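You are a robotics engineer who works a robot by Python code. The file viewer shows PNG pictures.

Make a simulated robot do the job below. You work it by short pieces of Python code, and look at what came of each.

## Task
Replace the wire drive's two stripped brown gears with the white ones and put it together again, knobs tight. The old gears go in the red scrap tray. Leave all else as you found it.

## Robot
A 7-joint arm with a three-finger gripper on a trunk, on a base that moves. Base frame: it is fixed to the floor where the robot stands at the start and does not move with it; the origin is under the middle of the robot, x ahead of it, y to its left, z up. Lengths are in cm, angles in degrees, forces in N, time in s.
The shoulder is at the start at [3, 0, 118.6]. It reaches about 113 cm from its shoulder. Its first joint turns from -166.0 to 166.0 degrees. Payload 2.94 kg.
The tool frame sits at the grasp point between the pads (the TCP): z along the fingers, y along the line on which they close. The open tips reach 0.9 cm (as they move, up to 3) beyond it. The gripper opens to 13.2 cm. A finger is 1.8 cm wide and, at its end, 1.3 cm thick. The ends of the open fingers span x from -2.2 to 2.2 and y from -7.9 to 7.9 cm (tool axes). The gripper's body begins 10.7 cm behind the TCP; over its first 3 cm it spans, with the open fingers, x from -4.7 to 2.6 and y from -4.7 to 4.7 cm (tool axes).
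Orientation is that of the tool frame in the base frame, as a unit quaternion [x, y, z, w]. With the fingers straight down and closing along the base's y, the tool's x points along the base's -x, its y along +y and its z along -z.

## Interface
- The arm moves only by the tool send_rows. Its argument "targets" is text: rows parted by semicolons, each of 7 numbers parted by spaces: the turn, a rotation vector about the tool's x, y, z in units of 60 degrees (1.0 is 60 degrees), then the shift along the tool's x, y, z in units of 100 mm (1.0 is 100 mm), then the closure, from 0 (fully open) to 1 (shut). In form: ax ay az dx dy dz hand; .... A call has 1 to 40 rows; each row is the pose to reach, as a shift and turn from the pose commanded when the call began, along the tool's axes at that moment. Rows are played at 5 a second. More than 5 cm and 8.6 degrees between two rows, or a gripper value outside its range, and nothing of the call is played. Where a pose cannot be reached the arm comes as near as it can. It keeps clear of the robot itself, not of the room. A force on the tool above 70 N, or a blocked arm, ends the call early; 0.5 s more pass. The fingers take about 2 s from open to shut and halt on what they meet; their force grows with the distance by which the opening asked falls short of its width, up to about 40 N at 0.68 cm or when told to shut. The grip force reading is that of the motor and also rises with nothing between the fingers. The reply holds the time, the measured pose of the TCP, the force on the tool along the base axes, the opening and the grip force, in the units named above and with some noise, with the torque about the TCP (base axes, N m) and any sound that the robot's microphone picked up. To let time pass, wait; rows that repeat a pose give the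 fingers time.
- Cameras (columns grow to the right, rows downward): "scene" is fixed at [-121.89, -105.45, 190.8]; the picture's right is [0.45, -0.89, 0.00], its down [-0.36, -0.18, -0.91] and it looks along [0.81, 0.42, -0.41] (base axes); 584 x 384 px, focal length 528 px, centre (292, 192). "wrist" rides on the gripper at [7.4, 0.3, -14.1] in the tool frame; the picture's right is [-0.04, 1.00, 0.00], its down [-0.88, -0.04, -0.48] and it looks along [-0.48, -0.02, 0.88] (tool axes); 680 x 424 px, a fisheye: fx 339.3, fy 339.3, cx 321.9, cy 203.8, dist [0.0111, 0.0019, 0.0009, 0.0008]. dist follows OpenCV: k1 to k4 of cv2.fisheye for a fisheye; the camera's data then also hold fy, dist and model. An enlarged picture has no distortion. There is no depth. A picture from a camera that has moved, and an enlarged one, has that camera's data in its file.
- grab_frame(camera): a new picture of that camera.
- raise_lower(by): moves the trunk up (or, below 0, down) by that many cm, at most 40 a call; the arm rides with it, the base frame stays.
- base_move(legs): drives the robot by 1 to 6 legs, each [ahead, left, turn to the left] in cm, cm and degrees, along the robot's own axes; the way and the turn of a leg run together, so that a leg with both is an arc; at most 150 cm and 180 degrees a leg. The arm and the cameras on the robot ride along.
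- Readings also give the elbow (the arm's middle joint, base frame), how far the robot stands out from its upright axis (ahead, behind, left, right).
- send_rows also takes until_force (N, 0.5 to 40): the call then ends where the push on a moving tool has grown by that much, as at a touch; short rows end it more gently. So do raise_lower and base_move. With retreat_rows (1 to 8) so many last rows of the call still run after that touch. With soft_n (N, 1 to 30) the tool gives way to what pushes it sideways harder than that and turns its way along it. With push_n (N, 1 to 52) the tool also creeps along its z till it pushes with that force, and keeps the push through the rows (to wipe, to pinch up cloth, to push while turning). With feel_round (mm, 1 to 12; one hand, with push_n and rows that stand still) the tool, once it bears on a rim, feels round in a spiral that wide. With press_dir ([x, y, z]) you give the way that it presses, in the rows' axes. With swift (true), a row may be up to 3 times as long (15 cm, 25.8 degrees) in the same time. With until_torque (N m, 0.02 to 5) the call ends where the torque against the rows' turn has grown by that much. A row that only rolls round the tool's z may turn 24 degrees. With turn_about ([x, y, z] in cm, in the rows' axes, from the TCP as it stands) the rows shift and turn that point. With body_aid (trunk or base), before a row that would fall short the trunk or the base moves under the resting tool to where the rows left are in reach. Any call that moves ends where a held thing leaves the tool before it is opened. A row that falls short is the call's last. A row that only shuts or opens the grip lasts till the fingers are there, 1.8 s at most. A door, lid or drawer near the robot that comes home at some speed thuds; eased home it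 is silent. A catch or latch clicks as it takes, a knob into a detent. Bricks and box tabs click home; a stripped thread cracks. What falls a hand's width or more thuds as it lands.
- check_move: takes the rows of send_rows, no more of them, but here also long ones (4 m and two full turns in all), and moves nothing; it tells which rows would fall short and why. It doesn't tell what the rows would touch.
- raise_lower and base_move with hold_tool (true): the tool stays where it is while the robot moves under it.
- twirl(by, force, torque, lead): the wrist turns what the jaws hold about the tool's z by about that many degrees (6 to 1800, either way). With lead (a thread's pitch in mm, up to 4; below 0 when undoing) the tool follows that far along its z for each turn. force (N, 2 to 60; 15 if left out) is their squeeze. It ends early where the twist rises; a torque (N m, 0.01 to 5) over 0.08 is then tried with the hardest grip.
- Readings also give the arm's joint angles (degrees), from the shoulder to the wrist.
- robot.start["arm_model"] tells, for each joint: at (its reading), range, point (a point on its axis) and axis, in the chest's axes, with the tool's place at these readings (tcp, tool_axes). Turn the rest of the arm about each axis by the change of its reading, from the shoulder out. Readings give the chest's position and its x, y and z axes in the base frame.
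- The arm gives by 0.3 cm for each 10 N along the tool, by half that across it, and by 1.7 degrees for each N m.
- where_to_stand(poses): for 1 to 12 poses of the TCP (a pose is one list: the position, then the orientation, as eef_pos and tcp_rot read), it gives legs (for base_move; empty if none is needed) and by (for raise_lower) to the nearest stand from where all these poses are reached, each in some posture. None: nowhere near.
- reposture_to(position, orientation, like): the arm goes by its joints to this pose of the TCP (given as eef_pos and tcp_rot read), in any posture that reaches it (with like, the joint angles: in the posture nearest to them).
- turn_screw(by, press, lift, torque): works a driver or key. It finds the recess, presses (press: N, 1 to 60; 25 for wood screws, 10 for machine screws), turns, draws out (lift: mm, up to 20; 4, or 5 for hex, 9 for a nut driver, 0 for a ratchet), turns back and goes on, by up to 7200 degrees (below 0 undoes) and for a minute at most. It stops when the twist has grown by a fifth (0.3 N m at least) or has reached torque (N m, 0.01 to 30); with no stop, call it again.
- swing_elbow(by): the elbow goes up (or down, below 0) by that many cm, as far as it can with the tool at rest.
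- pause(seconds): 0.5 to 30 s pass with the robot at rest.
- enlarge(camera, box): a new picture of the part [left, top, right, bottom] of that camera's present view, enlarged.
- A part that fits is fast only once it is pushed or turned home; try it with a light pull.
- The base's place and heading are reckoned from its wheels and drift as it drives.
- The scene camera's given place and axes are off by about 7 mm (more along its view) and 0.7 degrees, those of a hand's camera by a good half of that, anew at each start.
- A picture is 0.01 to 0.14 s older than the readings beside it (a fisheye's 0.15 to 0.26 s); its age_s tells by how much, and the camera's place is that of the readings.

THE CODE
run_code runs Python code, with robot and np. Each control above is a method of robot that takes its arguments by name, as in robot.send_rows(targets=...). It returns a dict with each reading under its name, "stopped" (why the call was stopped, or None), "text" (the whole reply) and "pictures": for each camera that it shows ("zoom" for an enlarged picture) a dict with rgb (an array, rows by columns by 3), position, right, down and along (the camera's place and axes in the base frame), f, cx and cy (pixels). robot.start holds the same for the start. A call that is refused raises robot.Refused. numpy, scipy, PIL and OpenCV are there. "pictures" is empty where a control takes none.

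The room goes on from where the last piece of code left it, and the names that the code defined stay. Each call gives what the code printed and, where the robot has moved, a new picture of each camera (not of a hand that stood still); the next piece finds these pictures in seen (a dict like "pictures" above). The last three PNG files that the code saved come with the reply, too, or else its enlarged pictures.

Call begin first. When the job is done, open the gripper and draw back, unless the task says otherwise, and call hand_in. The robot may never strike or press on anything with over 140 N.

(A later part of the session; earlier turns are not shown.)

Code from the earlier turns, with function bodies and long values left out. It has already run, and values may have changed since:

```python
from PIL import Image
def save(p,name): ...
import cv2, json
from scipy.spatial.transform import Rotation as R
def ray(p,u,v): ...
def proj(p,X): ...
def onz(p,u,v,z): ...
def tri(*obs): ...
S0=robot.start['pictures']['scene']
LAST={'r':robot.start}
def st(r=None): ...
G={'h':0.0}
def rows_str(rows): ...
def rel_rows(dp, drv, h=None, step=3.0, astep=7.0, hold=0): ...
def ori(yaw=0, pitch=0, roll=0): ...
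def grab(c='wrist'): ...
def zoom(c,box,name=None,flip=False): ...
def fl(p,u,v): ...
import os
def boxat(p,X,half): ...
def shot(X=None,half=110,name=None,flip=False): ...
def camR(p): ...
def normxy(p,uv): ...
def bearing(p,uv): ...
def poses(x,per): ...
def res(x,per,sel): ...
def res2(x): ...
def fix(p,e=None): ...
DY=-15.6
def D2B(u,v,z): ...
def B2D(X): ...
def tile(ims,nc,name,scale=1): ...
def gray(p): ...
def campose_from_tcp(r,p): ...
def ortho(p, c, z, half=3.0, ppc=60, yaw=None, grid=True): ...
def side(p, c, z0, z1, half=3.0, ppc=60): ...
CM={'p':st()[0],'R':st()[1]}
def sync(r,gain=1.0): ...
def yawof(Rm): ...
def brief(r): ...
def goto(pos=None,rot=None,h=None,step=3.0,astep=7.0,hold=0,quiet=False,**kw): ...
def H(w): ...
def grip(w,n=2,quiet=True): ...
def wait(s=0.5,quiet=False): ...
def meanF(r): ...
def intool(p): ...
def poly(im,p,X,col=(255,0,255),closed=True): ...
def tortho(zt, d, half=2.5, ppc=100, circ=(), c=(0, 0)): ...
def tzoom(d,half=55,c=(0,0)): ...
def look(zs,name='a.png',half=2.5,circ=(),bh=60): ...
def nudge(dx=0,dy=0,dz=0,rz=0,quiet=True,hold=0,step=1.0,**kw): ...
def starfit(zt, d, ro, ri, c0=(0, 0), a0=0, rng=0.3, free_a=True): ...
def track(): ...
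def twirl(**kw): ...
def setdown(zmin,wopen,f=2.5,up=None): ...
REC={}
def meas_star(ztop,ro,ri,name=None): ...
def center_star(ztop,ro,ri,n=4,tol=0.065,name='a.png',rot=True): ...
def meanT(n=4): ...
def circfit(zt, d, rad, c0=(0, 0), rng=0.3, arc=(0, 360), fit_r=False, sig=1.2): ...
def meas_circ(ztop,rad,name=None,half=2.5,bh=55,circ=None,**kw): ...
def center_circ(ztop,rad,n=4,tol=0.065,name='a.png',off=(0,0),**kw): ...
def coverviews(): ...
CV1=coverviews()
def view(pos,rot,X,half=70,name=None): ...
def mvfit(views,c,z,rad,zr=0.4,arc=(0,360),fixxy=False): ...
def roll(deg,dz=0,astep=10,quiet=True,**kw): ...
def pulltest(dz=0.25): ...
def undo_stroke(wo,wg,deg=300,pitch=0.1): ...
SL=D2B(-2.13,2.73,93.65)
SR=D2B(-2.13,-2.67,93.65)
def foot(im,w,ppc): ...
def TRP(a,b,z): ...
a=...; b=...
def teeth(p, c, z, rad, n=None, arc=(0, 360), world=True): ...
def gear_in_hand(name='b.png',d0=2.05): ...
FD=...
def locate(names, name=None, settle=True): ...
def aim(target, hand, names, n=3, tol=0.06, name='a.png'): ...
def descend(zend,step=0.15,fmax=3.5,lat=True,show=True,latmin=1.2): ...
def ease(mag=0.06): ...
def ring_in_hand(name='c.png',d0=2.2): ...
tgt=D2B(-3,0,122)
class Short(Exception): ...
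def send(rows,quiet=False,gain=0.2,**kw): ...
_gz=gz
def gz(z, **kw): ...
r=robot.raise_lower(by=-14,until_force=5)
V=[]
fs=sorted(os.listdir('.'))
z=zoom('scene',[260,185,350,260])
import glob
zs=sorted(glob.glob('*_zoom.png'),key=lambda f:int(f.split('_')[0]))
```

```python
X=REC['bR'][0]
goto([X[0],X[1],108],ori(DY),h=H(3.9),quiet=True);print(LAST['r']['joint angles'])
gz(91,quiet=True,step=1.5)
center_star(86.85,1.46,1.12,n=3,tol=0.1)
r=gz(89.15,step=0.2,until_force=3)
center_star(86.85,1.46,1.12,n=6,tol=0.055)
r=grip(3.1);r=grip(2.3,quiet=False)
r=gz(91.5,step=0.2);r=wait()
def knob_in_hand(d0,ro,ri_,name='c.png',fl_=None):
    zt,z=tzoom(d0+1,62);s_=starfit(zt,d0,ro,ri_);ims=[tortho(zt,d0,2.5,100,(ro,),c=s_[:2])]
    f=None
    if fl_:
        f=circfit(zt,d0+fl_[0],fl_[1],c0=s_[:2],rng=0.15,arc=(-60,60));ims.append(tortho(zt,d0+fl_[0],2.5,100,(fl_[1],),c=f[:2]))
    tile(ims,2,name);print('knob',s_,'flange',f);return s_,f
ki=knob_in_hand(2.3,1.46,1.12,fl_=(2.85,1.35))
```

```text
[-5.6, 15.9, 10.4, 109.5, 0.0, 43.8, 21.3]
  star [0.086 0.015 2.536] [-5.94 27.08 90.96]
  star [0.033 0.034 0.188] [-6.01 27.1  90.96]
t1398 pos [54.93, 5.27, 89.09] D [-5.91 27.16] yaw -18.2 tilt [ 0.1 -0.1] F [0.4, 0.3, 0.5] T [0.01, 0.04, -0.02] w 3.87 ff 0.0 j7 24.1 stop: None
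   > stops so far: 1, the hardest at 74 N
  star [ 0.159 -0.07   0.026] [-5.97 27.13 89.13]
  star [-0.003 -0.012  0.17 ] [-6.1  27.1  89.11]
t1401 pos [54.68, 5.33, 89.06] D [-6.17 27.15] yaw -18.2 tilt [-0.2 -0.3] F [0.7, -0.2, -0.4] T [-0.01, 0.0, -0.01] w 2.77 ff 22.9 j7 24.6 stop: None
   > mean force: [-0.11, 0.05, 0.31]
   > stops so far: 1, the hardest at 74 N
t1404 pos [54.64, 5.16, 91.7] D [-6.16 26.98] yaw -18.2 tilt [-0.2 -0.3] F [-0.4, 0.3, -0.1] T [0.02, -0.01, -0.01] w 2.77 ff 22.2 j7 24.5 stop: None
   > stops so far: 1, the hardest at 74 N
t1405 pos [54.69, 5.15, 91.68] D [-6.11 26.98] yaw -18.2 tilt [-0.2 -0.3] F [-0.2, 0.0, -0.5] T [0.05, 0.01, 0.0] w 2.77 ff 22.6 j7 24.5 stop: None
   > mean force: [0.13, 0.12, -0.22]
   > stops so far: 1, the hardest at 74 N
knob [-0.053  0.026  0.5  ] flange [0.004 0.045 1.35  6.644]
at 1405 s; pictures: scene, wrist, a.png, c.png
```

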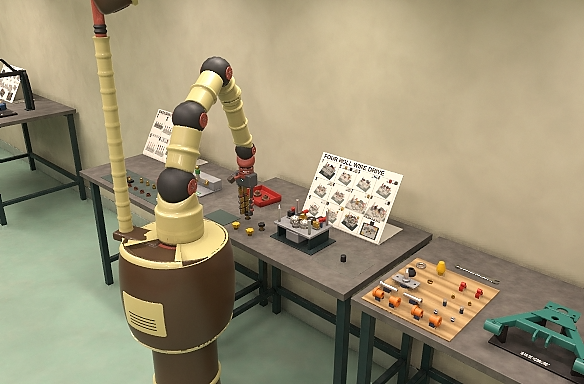

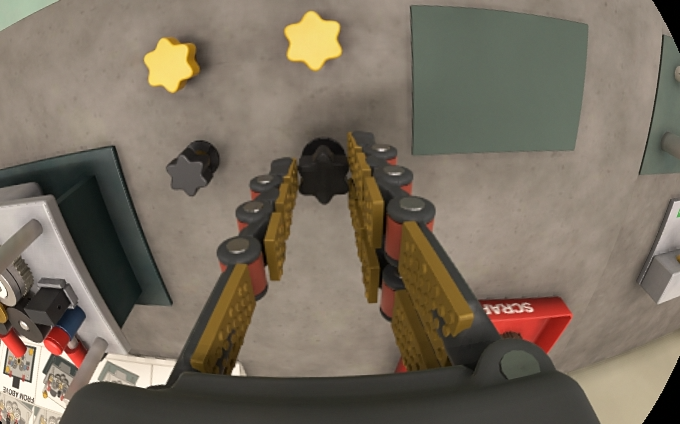

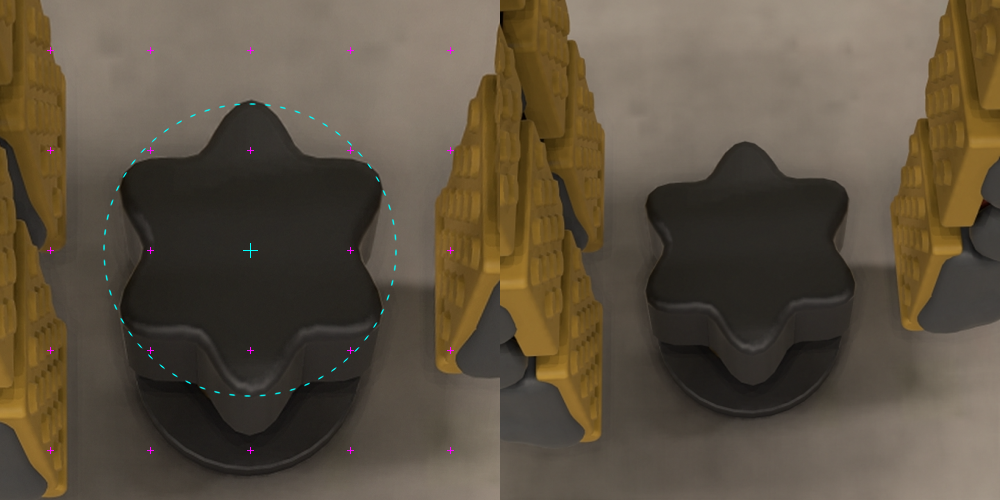

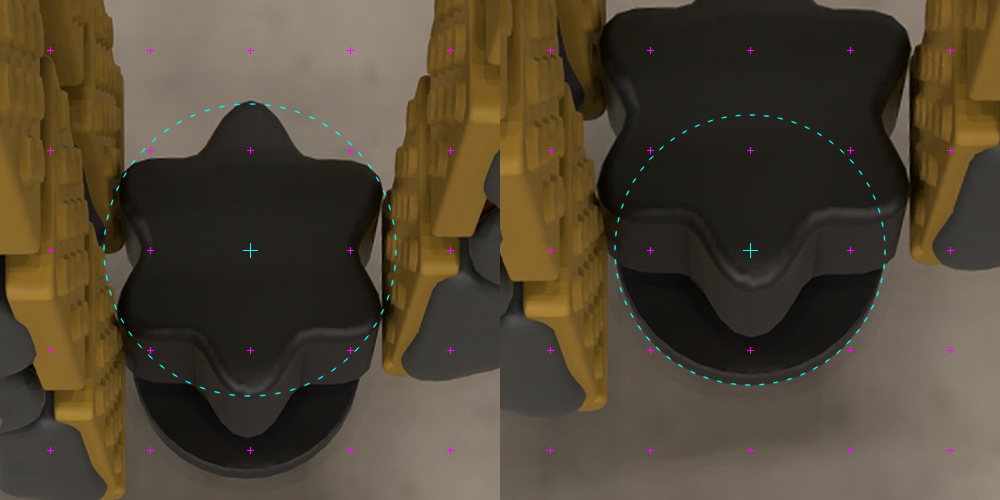

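```python
gz(108,quiet=True)
goto(D2B(-2,10,108),ori(60),quiet=True)
goto(np.r_[SR[:2],108],ori(134.4),quiet=True)
goto(D2B(-2.18,-2.66,101.0),ori(134.4),until_force=4,step=1.0)
hand=np.array([-0.05,0.035,5.4])
aim(FD['studR'],hand,['rollR'],n=4,tol=0.05)
s_=descend(99.1,step=0.12,fmax=2.5,latmin=1.2);print(s_)
locate(['rollR'])
ki=knob_in_hand(2.3,1.46,1.12,fl_=(3.1,1.35))
u,v=proj(S0,D2B(-1,0,95))[0];zoom('scene',[u-24,v-16,u+24,v+16],'b.png')
```

```text
t1416 pos [50.42, -24.45, 101.04] D [-2.26 -2.68] yaw 134.4 tilt [-0.   0.3] F [0.3, -0.3, -0.9] T [0.01, 0.01, -0.01] w 2.77 ff 23.4 j7 -162.0 stop: None
   > stops so far: 1, the hardest at 74 N
    rollR [ -2.28  -2.56 101.02] 7.102
  aim error [ 0.193 -0.165] cmd [ -2.21  -2.66 101.02]
    rollR [ -2.07  -2.66 100.99] 6.799
  aim error [ 0.019 -0.01 ] cmd [ -2.05  -2.77 100.99]
  z 100.87 100.86 [ 0.02 -0.13  0.1 ] [0.01, 0.0, 0.01] 2.77
  z 100.75 100.73 [ 0.06  0.12 -0.15] [0.03, -0.01, 0.02] 2.77
  z 100.62 100.59 [-0.05 -0.14  0.1 ] [0.01, -0.03, -0.02] 2.77
  z 100.5 100.42 [-0.06 -0.2  -0.23] [-0.04, 0.01, 0.03] 2.77
  z 100.38 100.42 [-0.14  0.05 -0.19] [0.0, -0.01, -0.05] 2.77
  z 100.26 100.28 [-0.22  0.24  0.  ] [0.03, 0.03, 0.02] 2.77
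  z 100.15 100.26 [ 0.29 -0.35 -0.24] [-0.02, 0.03, 0.04] 2.77
  z 100.04 100.13 [ 0.28 -0.19 -0.06] [-0.01, -0.01, 0.01] 2.77
  z 99.94 100.07 [0.12 0.1  0.2 ] [0.02, 0.02, -0.01] 2.77
  z 99.82 100.04 [-0.63  1.45  2.52] [0.1, 0.0, 0.03] 2.77
     eased [0.23 1.63 1.86]
  z 99.7 99.64 [-0.4   1.3  -0.16] [0.09, 0.12, 0.02] 2.77
     eased [-2.34  2.12 -0.2 ]
  z 99.58 99.6 [-1.87  0.96  0.04] [0.07, 0.13, 0.01] 2.77
     eased [-1.75  1.31  0.17]
  z 99.46 99.5 [-2.05  1.46 -0.86] [0.05, 0.02, 0.02] 2.77
     eased [-0.07  1.81 -0.87]
  z 99.36 99.5 [ 0.6   2.41 -1.03] [0.06, -0.01, -0.01] 2.77
     eased [-0.49 -1.25  1.71]
  z 99.24 99.5 [-0.01 -0.01  4.72] [0.0, 0.03, -0.01] 2.77
force
    rollR [-2.11 -2.58 99.24] 6.134
knob [-0.047  0.028  0.438] flange [-0.174  0.056  1.35   5.225]
at 1437 s; pictures: scene, wrist, a.png, c.png, b.png
```

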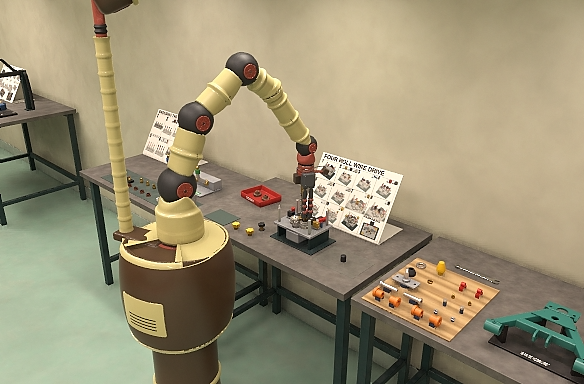

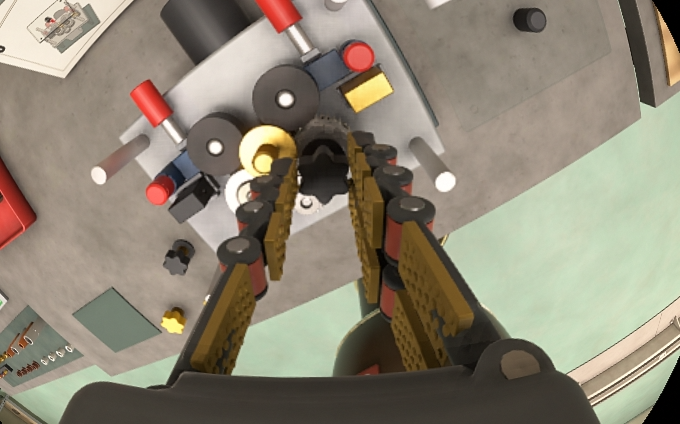

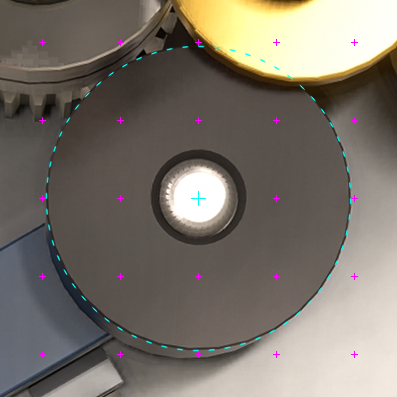

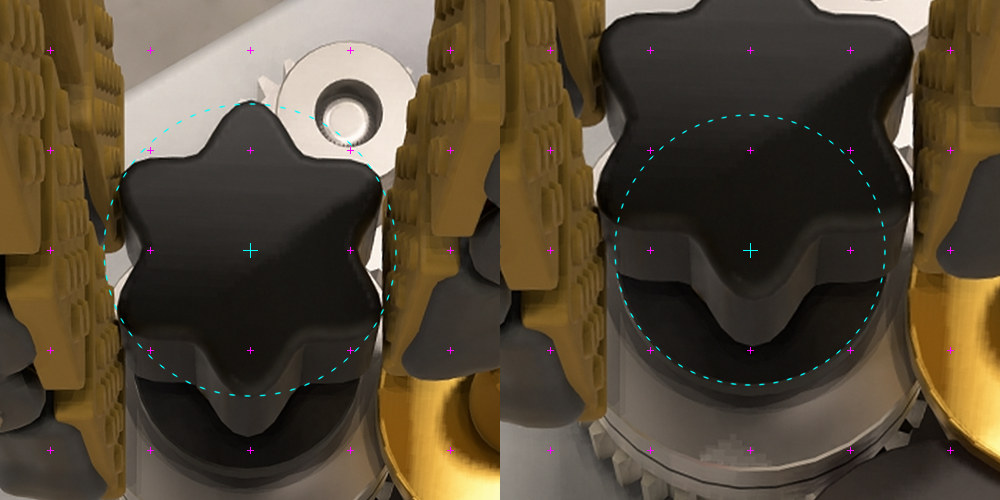

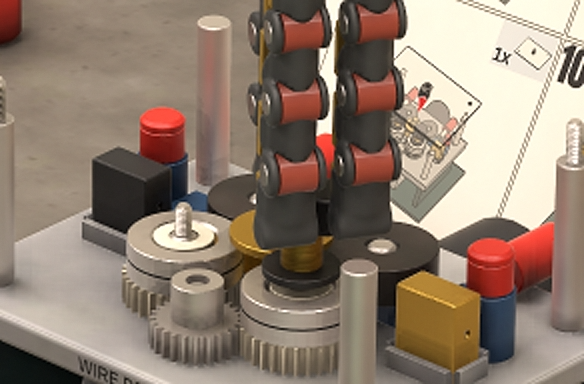

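```python
for k in range(5):
    r=roll(60,dz=0.012,astep=10,until_torque=0.15);r=wait(0.5,True)
    print(round(yawof(CM['R'])),r['eef_pos'],meanF(r),r['torque'])
    if LAST['r']['stopped']: break
nudge(dz=-0.2)
print(pulltest())
```

```text
74 [50.55, -24.44, 99.49] [-1.5  -3.11  4.94] [-0.05, -0.02, 0.01]
14 [50.44, -24.59, 99.39] [-4.75 -3.4   4.71] [-0.11, 0.17, 0.03]
-46 [50.4, -24.56, 99.37] [-2.2  -0.15  4.75] [-0.15, 0.21, 0.0]
-106 [50.52, -24.4, 99.32] [-2.21 -0.17  4.67] [-0.04, 0.06, 0.03]
-166 [50.56, -24.4, 99.3] [-3.05  1.11  5.06] [0.02, 0.06, 0.02]
  pull 0.4 -5.0 on
False
at 1450 s; pictures: scene, wrist
```

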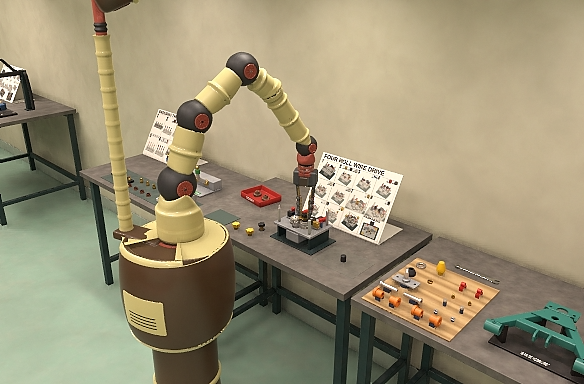

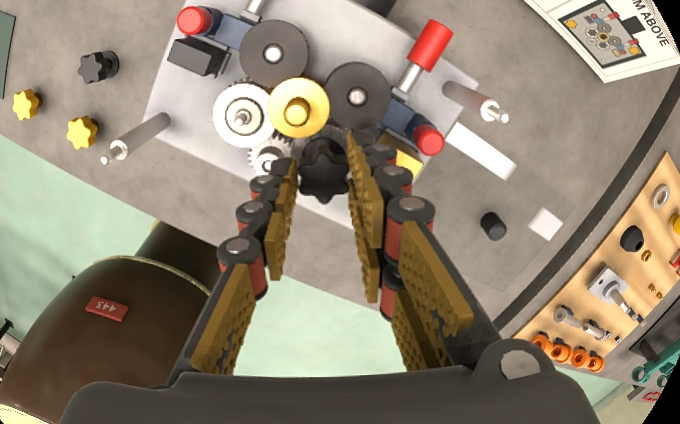

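```python
def brief(r):
    p,Rm=st(r);z=Rm.apply([0,0,1])
    print('t%.0f'%r['time_s'],'pos',r['eef_pos'],'D',B2D(p)[:2].round(2),'yaw %.1f'%yawof(Rm),'tilt',np.degrees(z[:2]).round(1),'F',r['force'],'T',r['torque'],'w',r['grip_width'],'ff',r['finger_force'],'j7',r['joint angles'][6],'stop:',r['stopped'])
    for l in r['text'].split('\n'):
        k=l.split(':')[0]
        if k not in ('time_s','eef_pos','tcp_rot','force','torque','grip_width','finger_force','joint angles','elbow','trunk travel left (down, up)','robot x, y, heading','stands out','chest position','chest axes',"joints allow a turn about the tool's z of",'stops so far') and not l.startswith('stopped in row'): print('   >',l)
def tighten_strokes(wo,wg,zhand,ztop,ro,ri_,n=5,deg=300,done=0):
    for k in range(n):
        grip(wo);gz(zhand,quiet=True,until_force=4)
        for j in range(2):
            r=roll(-deg/2,astep=15,until_torque=0.15)
            if r['stopped']: return 'hit'
        s_=center_star(ztop-0.1*done/360,ro,ri_,n=3,tol=0.08,rot=False)
        grip(wg)
        for j in range(5):
            r=roll(deg/5,dz=0.1*deg/5/360,astep=10,until_torque=0.15)
            if r['stopped']: print('total about',done);return 'rise'
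            done+=deg/5
            if abs(r['torque'][2])>0.12: brief(r);print('total',done);return 'rise'
        brief(r)
    return done
print(tighten_strokes(3.55,2.3,99.3,97.2,1.46,1.12,n=5,done=300))
```

```text
star [-0.079  0.077  0.022] [-2.04 -2.71 99.28]
  star [-0.034  0.062 -0.07 ] [-2.06 -2.76 99.28]
t1467 pos [50.42, -24.36, 99.16] D [-2.29 -2.59] yaw -166.0 tilt [0.2 0. ] F [-2.0, 1.0, 2.4] T [-0.09, 0.05, 0.06] w 2.81 ff 22.7 j7 138.1 stop: None
  star [0.06  0.024 0.484] [-2.16 -2.7  99.34]
t1483 pos [50.39, -24.4, 99.15] D [-2.31 -2.64] yaw -165.9 tilt [0. 0.] F [-2.6, -0.2, -0.1] T [-0.05, 0.04, -0.01] w 2.8 ff 22.6 j7 138.6 stop: None
  star [0.03  0.021 0.713] [-2.17 -2.73 99.24]
t1500 pos [50.46, -24.49, 99.19] D [-2.21 -2.71] yaw -165.8 tilt [0.1 0.2] F [-0.1, 2.1, -0.6] T [0.01, -0.03, 0.0] w 2.8 ff 23.0 j7 137.6 stop: None
  star [ 0.027 -0.01   0.753] [-2.15 -2.69 99.3 ]
t1515 pos [50.51, -24.52, 99.14] D [-2.16 -2.72] yaw -98.0 tilt [-0.2  0. ] F [-2.4, 1.0, 0.2] T [0.03, 0.01, -0.24] w 2.8 ff 22.3 j7 70.5 stop: stopped in row 6: the torque grew by the amount asked; the commanded pose is now the measured one
total about 1380.0
rise
at 1515 s; pictures: scene, wrist, a.png
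```

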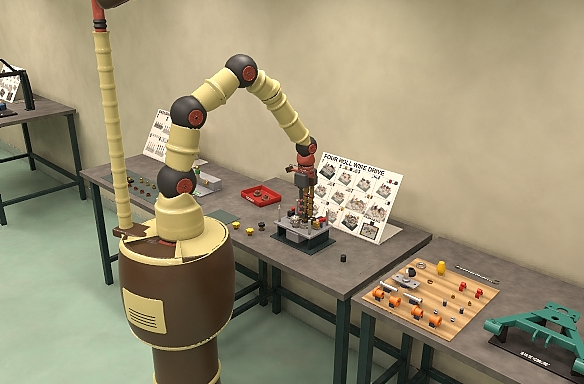

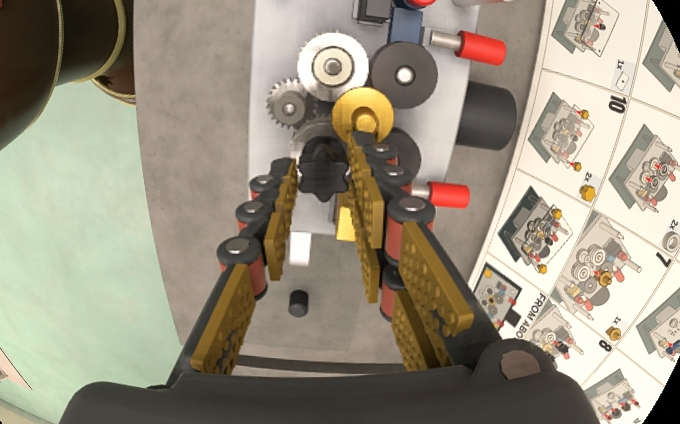

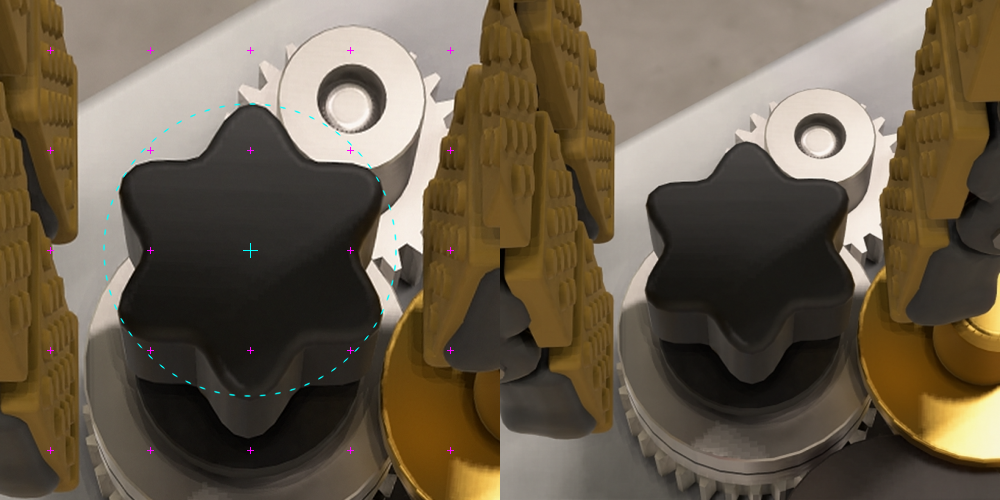

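```python
def snug(target,wg,step=2,nmax=25):
    grip(wg)
    for k in range(nmax):
        r=roll(step);T=np.mean([r['torque'][2]]+[robot.pause(seconds=0.5)['torque'][2] for i in range(2)])
        print('  yaw %.1f'%yawof(st(r)[1]),'T %.3f'%T,r['force'],r['grip_width'],[l for l in r['text'].split('\n') if 'sound' in l or 'heard' in l])
        if T>=target: return T
    return None
print(meanT(3))
print(snug(0.33,2.1))
print(meas_star(96.8,1.46,1.12,'a.png'))
```

```text
[ 0.003  0.043 -0.19 ]
  yaw -99.1 T 0.203 [0.2, 3.0, -0.5] 2.8 []
  yaw -100.7 T 0.237 [1.7, 0.7, -0.3] 2.8 []
  yaw -102.8 T 0.213 [1.6, 2.1, 0.9] 2.8 []
  yaw -105.0 T 0.233 [0.9, 2.5, -0.7] 2.8 []
  yaw -106.6 T 0.377 [0.9, 2.3, -0.4] 2.8 []
0.37666666666666665
[0.044 0.028 0.427]
at 1525 s; pictures: scene, wrist, a.png
```

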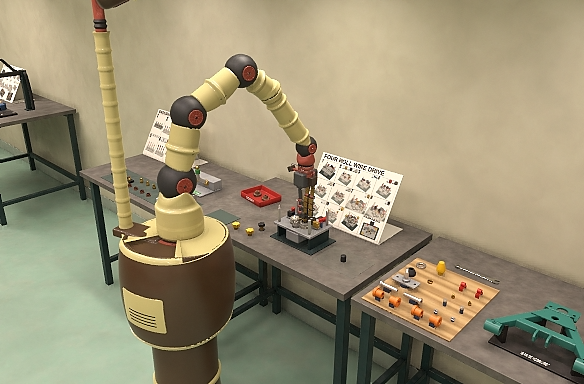

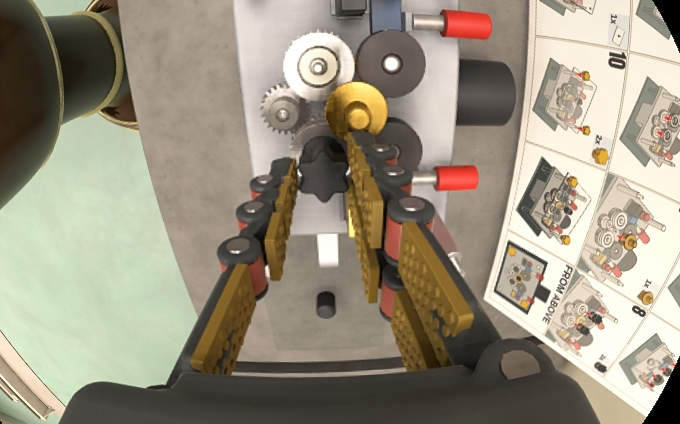

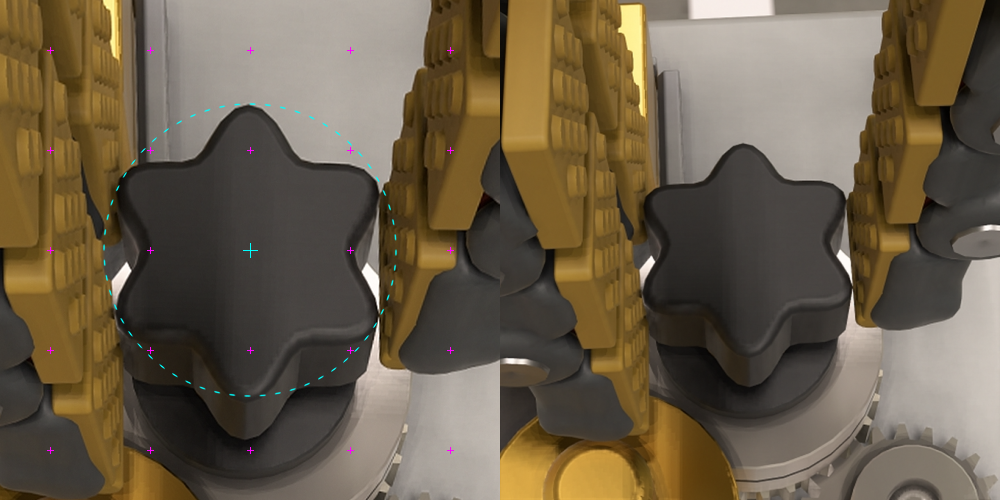

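```python
r=grip(3.55,quiet=False)
s_=meas_star(96.8,1.46,1.12);print(s_,'lobe angle to v',(yawof(CM['R'])-s_[2]-DY)%60-30)
r=gz(102,step=0.4,quiet=True);gz(108,quiet=True)
X=REC['bL'][0]
goto([X[0],X[1],108],ori(DY),h=H(3.9),quiet=True);print(LAST['r']['joint angles'])
gz(91,quiet=True,step=1.5)
center_star(86.85,1.46,1.12,n=3,tol=0.1)
r=gz(89.15,step=0.2,until_force=3)
center_star(86.85,1.46,1.12,n=6,tol=0.055)
r=grip(3.1);r=grip(2.3,quiet=False)
r=gz(91.5,step=0.2);r=wait()
ki=knob_in_hand(2.3,1.46,1.12,fl_=(3.1,1.35))
gz(108,quiet=True)
goto(D2B(-2,10,108),ori(60),quiet=True)
goto(np.r_[SL[:2],108],ori(134.4),quiet=True)
goto(D2B(-2.12,2.68,101.0),ori(134.4),until_force=4,step=1.0)
hand=np.r_[ki[0][:2],5.4]
aim(FD['studL'],hand,['rollL','rollR'],n=4,tol=0.05,name='b.png')
```

```text
t1527 pos [50.53, -24.52, 99.13] D [-2.14 -2.72] yaw -107.2 tilt [-0.3 -0. ] F [0.0, 0.0, 0.0] T [-0.03, 0.0, 0.0] w 3.53 ff 0.0 j7 79.8 stop: None
   > mean force: [0.18, 0.5, -0.2]
[ 0.04   0.    -0.004] lobe angle to v -1.7580458285981848
[3.5, 3.5, 31.4, 102.0, 0.0, 42.5, 12.3]
  star [-0.024 -0.076 -0.336] [-6.12 18.54 90.93]
t1544 pos [52.39, -2.91, 89.15] D [-6.16 18.6 ] yaw -15.9 tilt [ 0.3 -0.2] F [-0.5, 0.1, -0.1] T [0.02, 0.0, 0.01] w 3.84 ff 0.0 j7 12.3 stop: None
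  star [-0.046 -0.13  -0.295] [-6.13 18.56 89.15]
  star [ 0.023 -0.074 -0.42 ] [-6.06 18.48 89.13]
  star [ 0.021 -0.078 -0.235] [-6.05 18.47 89.12]
  star [ 0.009  0.057 -0.335] [-6.05 18.38 89.08]
  star [ 0.044  0.038 -0.352] [-6.05 18.39 89.07]
  star [-0.01  -0.053 -0.267] [-6.1  18.43 89.09]
t1552 pos [52.31, -3.04, 89.19] D [-6.2  18.45] yaw -15.9 tilt [ 0.2 -0.4] F [-0.3, -0.4, 1.7] T [0.02, 0.0, 0.01] w 2.77 ff 23.3 j7 12.6 stop: None
   > mean force: [-0.05, -0.16, 0.57]
t1554 pos [52.41, -3.03, 91.41] D [-6.11 18.49] yaw -15.9 tilt [ 0.2 -0.4] F [-0.2, -0.1, 0.0] T [0.01, 0.02, -0.01] w 2.77 ff 22.8 j7 12.5 stop: None
t1555 pos [52.41, -3.02, 91.38] D [-6.11 18.5 ] yaw -15.9 tilt [ 0.2 -0.4] F [-0.2, -0.4, -0.7] T [0.03, 0.0, 0.0] w 2.77 ff 22.8 j7 12.5 stop: None
   > mean force: [0.05, 0.11, -0.31]
knob [-0.073  0.019 -0.031] flange [-0.237  0.026  1.35   6.416]
t1566 pos [51.93, -19.31, 100.85] D [-2.19  2.68] yaw 134.4 tilt [0.  0.1] F [0.8, 1.2, -0.1] T [0.03, -0.03, 0.0] w 2.77 ff 22.8 j7 -156.3 stop: None
    rollL [ -2.16   2.7  100.95] 6.849
    rollR [ -2.16   2.68 100.95] 6.664
  aim error [ 0.12  -0.036] cmd [ -2.14   2.68 100.95]
    rollL [ -2.03   2.67 100.99] 6.542
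    rollR [ -2.03   2.65 100.99] 6.784
  aim error [-0.001  0.028] cmd [ -2.1    2.64 100.99]
at 1567 s; pictures: scene, wrist, a.png, c.png, b.png
```

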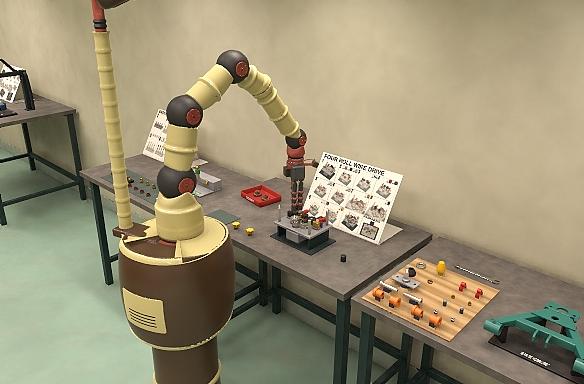

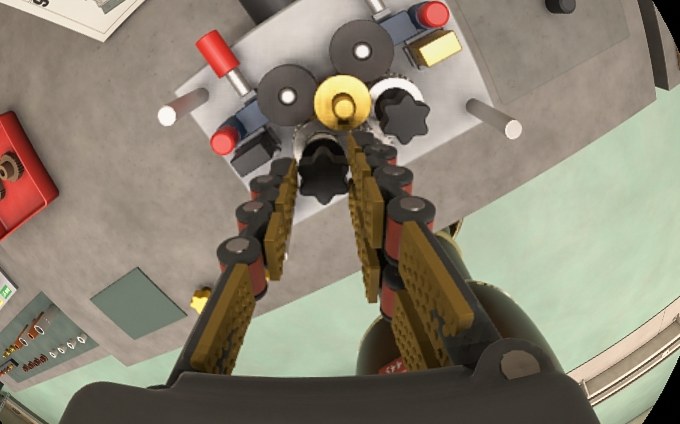

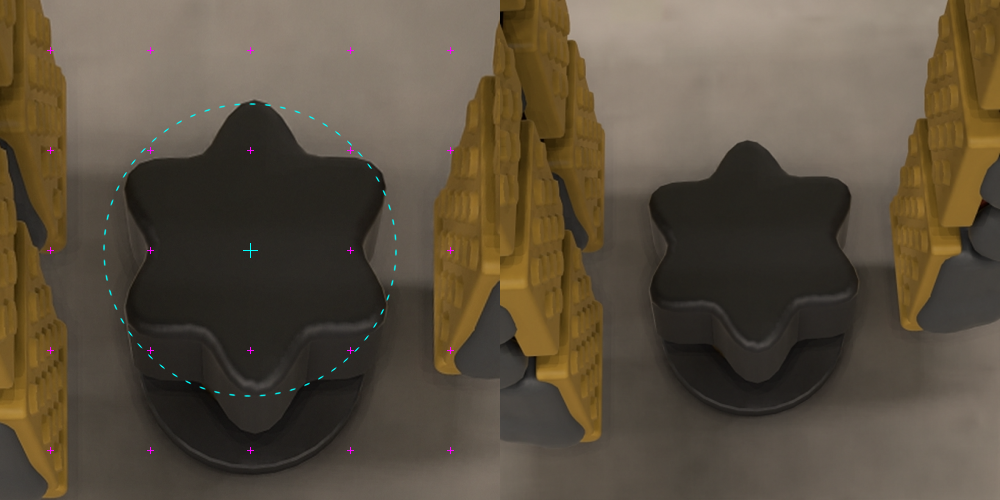

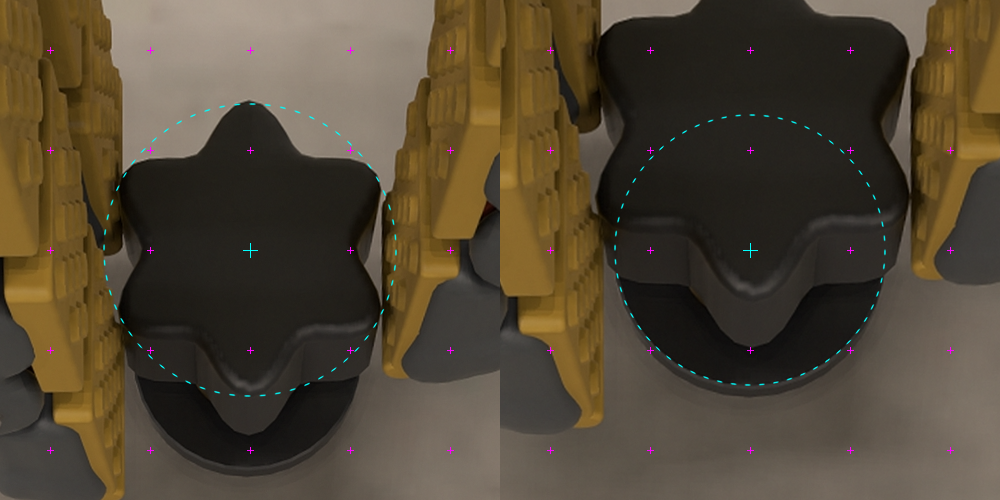

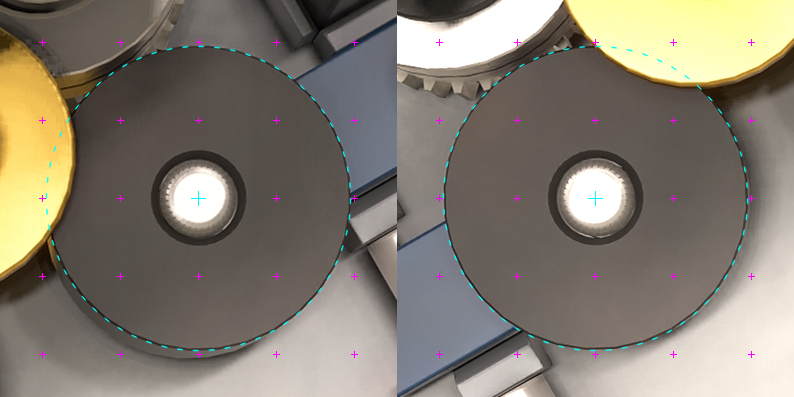

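```python
nudge(dx=-0.06)
s_=descend(99.1,step=0.12,fmax=3.2,latmin=1.2);print(s_)
zm=LAST['r']['eef_pos'][2]
assert s_=='force' and zm<99.68,zm
for k in range(5):
    r=roll(60,dz=0.012,astep=10,until_torque=0.15);stp=r['stopped'];r=wait(0.5,True)
    print(round(yawof(CM['R'])),r['eef_pos'],meanF(r),r['torque'])
    if stp: break
nudge(dz=-0.2)
print(pulltest())
```

```text
z 100.87 100.83 [ 0.23 -0.42  0.01] [-0.01, -0.02, 0.01] 2.77
  z 100.75 100.76 [-0.14 -0.22 -0.12] [0.02, -0.01, 0.0] 2.77
  z 100.62 100.49 [-0.05  0.07 -0.27] [-0.02, 0.04, 0.02] 2.77
  z 100.49 100.41 [ 0.27  0.12 -0.52] [0.02, 0.05, 0.01] 2.77
  z 100.38 100.43 [ 0.4   0.14 -0.18] [0.01, 0.01, 0.01] 2.77
  z 100.25 100.15 [ 0.33 -0.02 -0.21] [0.03, 0.0, 0.02] 2.77
  z 100.12 100.09 [-0.06 -0.08 -0.41] [-0.01, 0.01, 0.0] 2.77
  z 100.01 100.1 [ 0.21 -0.15 -0.38] [-0.02, 0.01, 0.01] 2.77
  z 99.9 99.93 [-0.63  0.15 -0.08] [-0.04, -0.01, 0.02] 2.77
  z 99.76 99.63 [ 0.15  0.54 -0.28] [0.04, -0.02, 0.04] 2.77
  z 99.64 99.57 [ 0.66  0.97 -1.16] [-0.02, -0.01, 0.03] 2.77
  z 99.53 99.57 [0.75 1.17 1.35] [0.02, 0.02, 0.03] 2.77
     eased [0.97 0.54 2.05]
  z 99.41 99.57 [0.83 0.32 4.24] [0.01, 0.03, 0.01] 2.77
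force
74 [51.99, -19.35, 99.53] [-3.88 -4.13  4.94] [-0.11, -0.03, 0.02]
14 [51.9, -19.38, 99.54] [-5.62 -0.23  5.58] [-0.09, 0.11, 0.01]
-46 [51.91, -19.2, 99.62] [-4.49  2.63  5.67] [0.03, 0.13, 0.03]
-106 [51.98, -19.13, 99.45] [-3.05  2.98  5.14] [0.12, 0.11, 0.05]
-166 [52.04, -19.19, 99.54] [-0.37  2.2   1.44] [0.04, -0.01, 0.04]
  pull -0.3 -7.0 on
False
at 1593 s; pictures: scene, wrist
```

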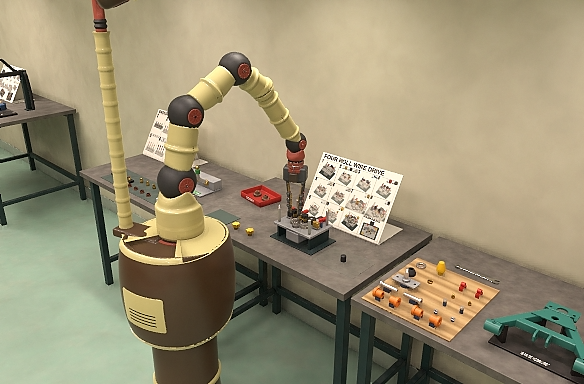

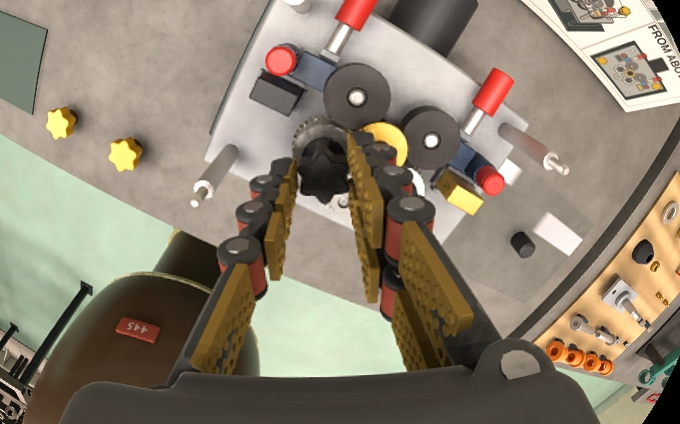

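```python
s_=tighten_strokes(3.5,2.3,99.3,97.2,1.46,1.12,n=5,done=300);print(s_)
if s_=='rise':
    print(snug(0.33,2.1,step=1.5))
    print(meas_star(96.8,1.46,1.12,'a.png'))
```

```text
star [-0.066  0.045 -1.172] [-2.08  2.71 99.33]
t1610 pos [52.15, -19.29, 99.17] D [-1.98  2.76] yaw -165.9 tilt [-0.2  0.3] F [-1.0, 1.4, 1.7] T [0.22, 0.07, 0.02] w 2.8 ff 23.0 j7 143.5 stop: None
  star [-0.112  0.075 -1.607] [-2.05  2.67 99.31]
  star [-0.072 -0.095 -1.717] [-2.11  2.67 99.28]
  star [ 0.058  0.052 -1.698] [-2.15  2.74 99.27]
t1629 pos [51.91, -19.3, 99.17] D [-2.21  2.68] yaw -165.6 tilt [-0.2 -0. ] F [-2.4, -4.4, 0.3] T [-0.12, 0.0, 0.02] w 2.81 ff 22.4 j7 144.6 stop: None
  star [ 0.015  0.093 -1.317] [-2.16  2.78 99.22]
  star [ 0.038  0.097 -1.323] [-2.15  2.74 99.19]
  star [-0.029 -0.059 -1.351] [-2.15  2.7  99.22]
t1647 pos [52.01, -19.16, 99.18] D [-2.15  2.85] yaw -165.6 tilt [0.3 0.2] F [4.7, 1.9, -0.3] T [0.01, -0.08, 0.03] w 2.83 ff 23.2 j7 143.2 stop: None
  star [ 0.055 -0.074 -0.859] [-2.12  2.68 99.39]
  star [ 0.036 -0.086 -1.   ] [-2.06  2.68 99.43]
  star [-0.02   0.06  -1.051] [-2.    2.71 99.37]
t1665 pos [51.89, -19.37, 99.31] D [-2.21  2.61] yaw -99.1 tilt [-0.4  0.3] F [-1.3, -0.3, -1.0] T [0.02, 0.01, -0.16] w 2.79 ff 22.5 j7 77.1 stop: stopped in row 6: the torque grew by the amount asked; the commanded pose is now the measured one
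total about 1380.0
rise
  yaw -99.7 T 0.230 [0.9, 0.5, -1.0] 2.79 []
  yaw -101.6 T 0.250 [0.9, 0.7, 0.0] 2.79 []
  yaw -102.9 T 0.243 [0.4, 0.2, 0.5] 2.79 []
  yaw -104.5 T 0.237 [2.0, -0.3, -0.3] 2.79 []
  yaw -105.9 T 0.240 [2.0, 0.2, 0.1] 2.79 []
  yaw -107.5 T 0.213 [0.9, 0.6, 0.7] 2.79 []
  yaw -109.0 T 0.310 [0.9, 1.6, -0.2] 2.79 []
  yaw -110.1 T 0.407 [0.9, 0.7, -0.6] 2.79 []
0.40666666666666673
[ 0.022  0.028 -3.837]
at 1678 s; pictures: scene, wrist, a.png
```

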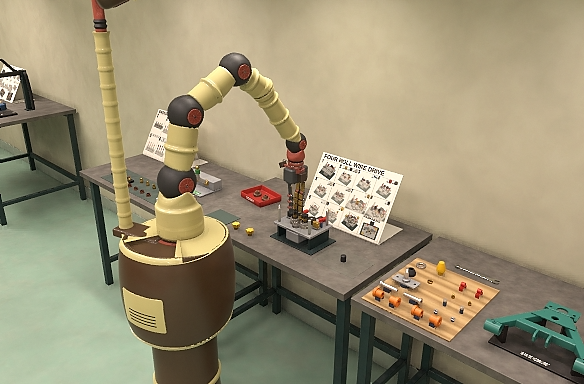

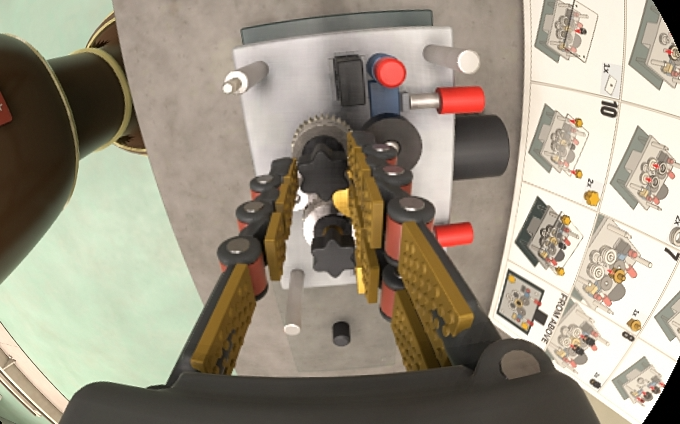

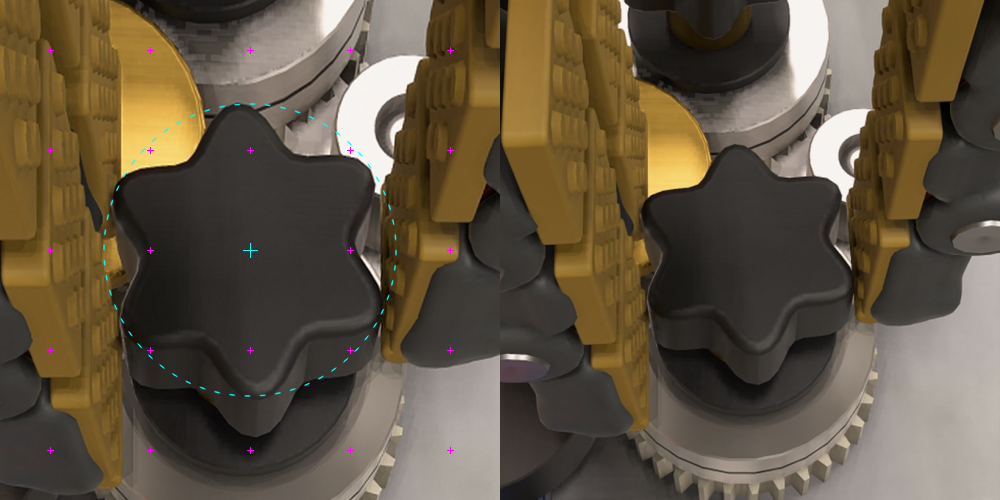

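```python
r=grip(3.5,quiet=False)
s_=meas_star(96.8,1.46,1.12);print(s_,'lobe angle to v',(yawof(CM['R'])-s_[2]-DY)%60-30)
r=gz(102,step=0.4,quiet=True);gz(107,quiet=True);grip(9)
goto(D2B(-4,0,107),ori(DY),quiet=True)
V=[]
view(D2B(-8,0,105),ori(DY,14),D2B(-1,0,94),62,'b.png');print(LAST['r']['joint angles'])
goto(D2B(-4,0,108),ori(DY),quiet=True)
X=REC['cv'][0]
goto([X[0],X[1],108],ori(DY),h=H(3.7),quiet=True);print(LAST['r']['joint angles'])
gz(90.6,quiet=True,step=1.5)
center_circ(86.1,1.1,n=3,tol=0.1)
r=gz(87.68,step=0.2,until_force=3)
center_circ(86.1,1.1,n=6,tol=0.05,off=(0.03,0))
r=grip(2.5);r=grip(1.4,quiet=False)
r=gz(90,step=0.2);r=wait()
print(meas_circ(CM['p'][2]-1.58,1.1,'a.png'))
CV2=coverviews()
tile([x['rgb'] for x in CV1+CV2],3,'c.png',0.7)
```

```text
t1678 pos [51.84, -19.38, 99.34] D [-2.26  2.59] yaw -110.8 tilt [-0.4  0.2] F [-0.4, 0.2, 0.6] T [0.02, 0.02, 0.0] w 3.47 ff 0.0 j7 89.3 stop: None
   > mean force: [0.57, 0.12, -0.74]
[ 0.063  0.058 -4.554] lobe angle to v -0.405943785744995
[27.1, -6.2, 39.7, 111.5, 8.0, 21.2, -18.2]
[47.4, 17.8, 27.8, 84.0, 0.3, 50.4, -32.2]
  circ [0.076 0.008 1.1   5.654] [ -2.88 -23.55  90.66]
t1704 pos [44.19, -44.3, 87.57] D [ -2.93 -23.47] yaw -15.4 tilt [0.1 0.2] F [0.3, 0.7, -0.3] T [-0.01, -0.01, 0.0] w 3.76 ff 0.1 j7 -32.2 stop: None
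  circ [0.078 0.017 1.1   5.306] [ -2.9  -23.52  87.64]
  circ [0.09  0.014 1.1   5.209] [ -2.93 -23.5   87.62]
  circ [-0.001 -0.     1.1    5.306] [ -2.96 -23.44  87.61]
t1709 pos [44.2, -44.2, 87.61] D [ -2.94 -23.37] yaw -15.4 tilt [0.2 0.3] F [-0.1, -0.3, -0.2] T [0.14, -0.05, 0.01] w 2.12 ff 38.7 j7 -32.2 stop: None
   > mean force: [0.0, 0.19, 0.17]
t1712 pos [44.17, -44.24, 89.94] D [ -2.96 -23.42] yaw -15.5 tilt [ 0.1 -0. ] F [0.4, 0.2, -1.5] T [-0.01, 0.0, 0.04] w 2.12 ff 38.8 j7 -31.9 stop: None
t1712 pos [44.14, -44.21, 89.94] D [ -3.  -23.4] yaw -15.5 tilt [ 0.1 -0. ] F [0.6, 0.2, -1.6] T [0.01, -0.03, 0.0] w 2.12 ff 38.0 j7 -31.9 stop: None
   > mean force: [-0.27, 0.35, -2.04]
[-0.015  0.008  1.1    6.803]
at 1713 s; pictures: scene, wrist, b.png, a.png, c.png
```

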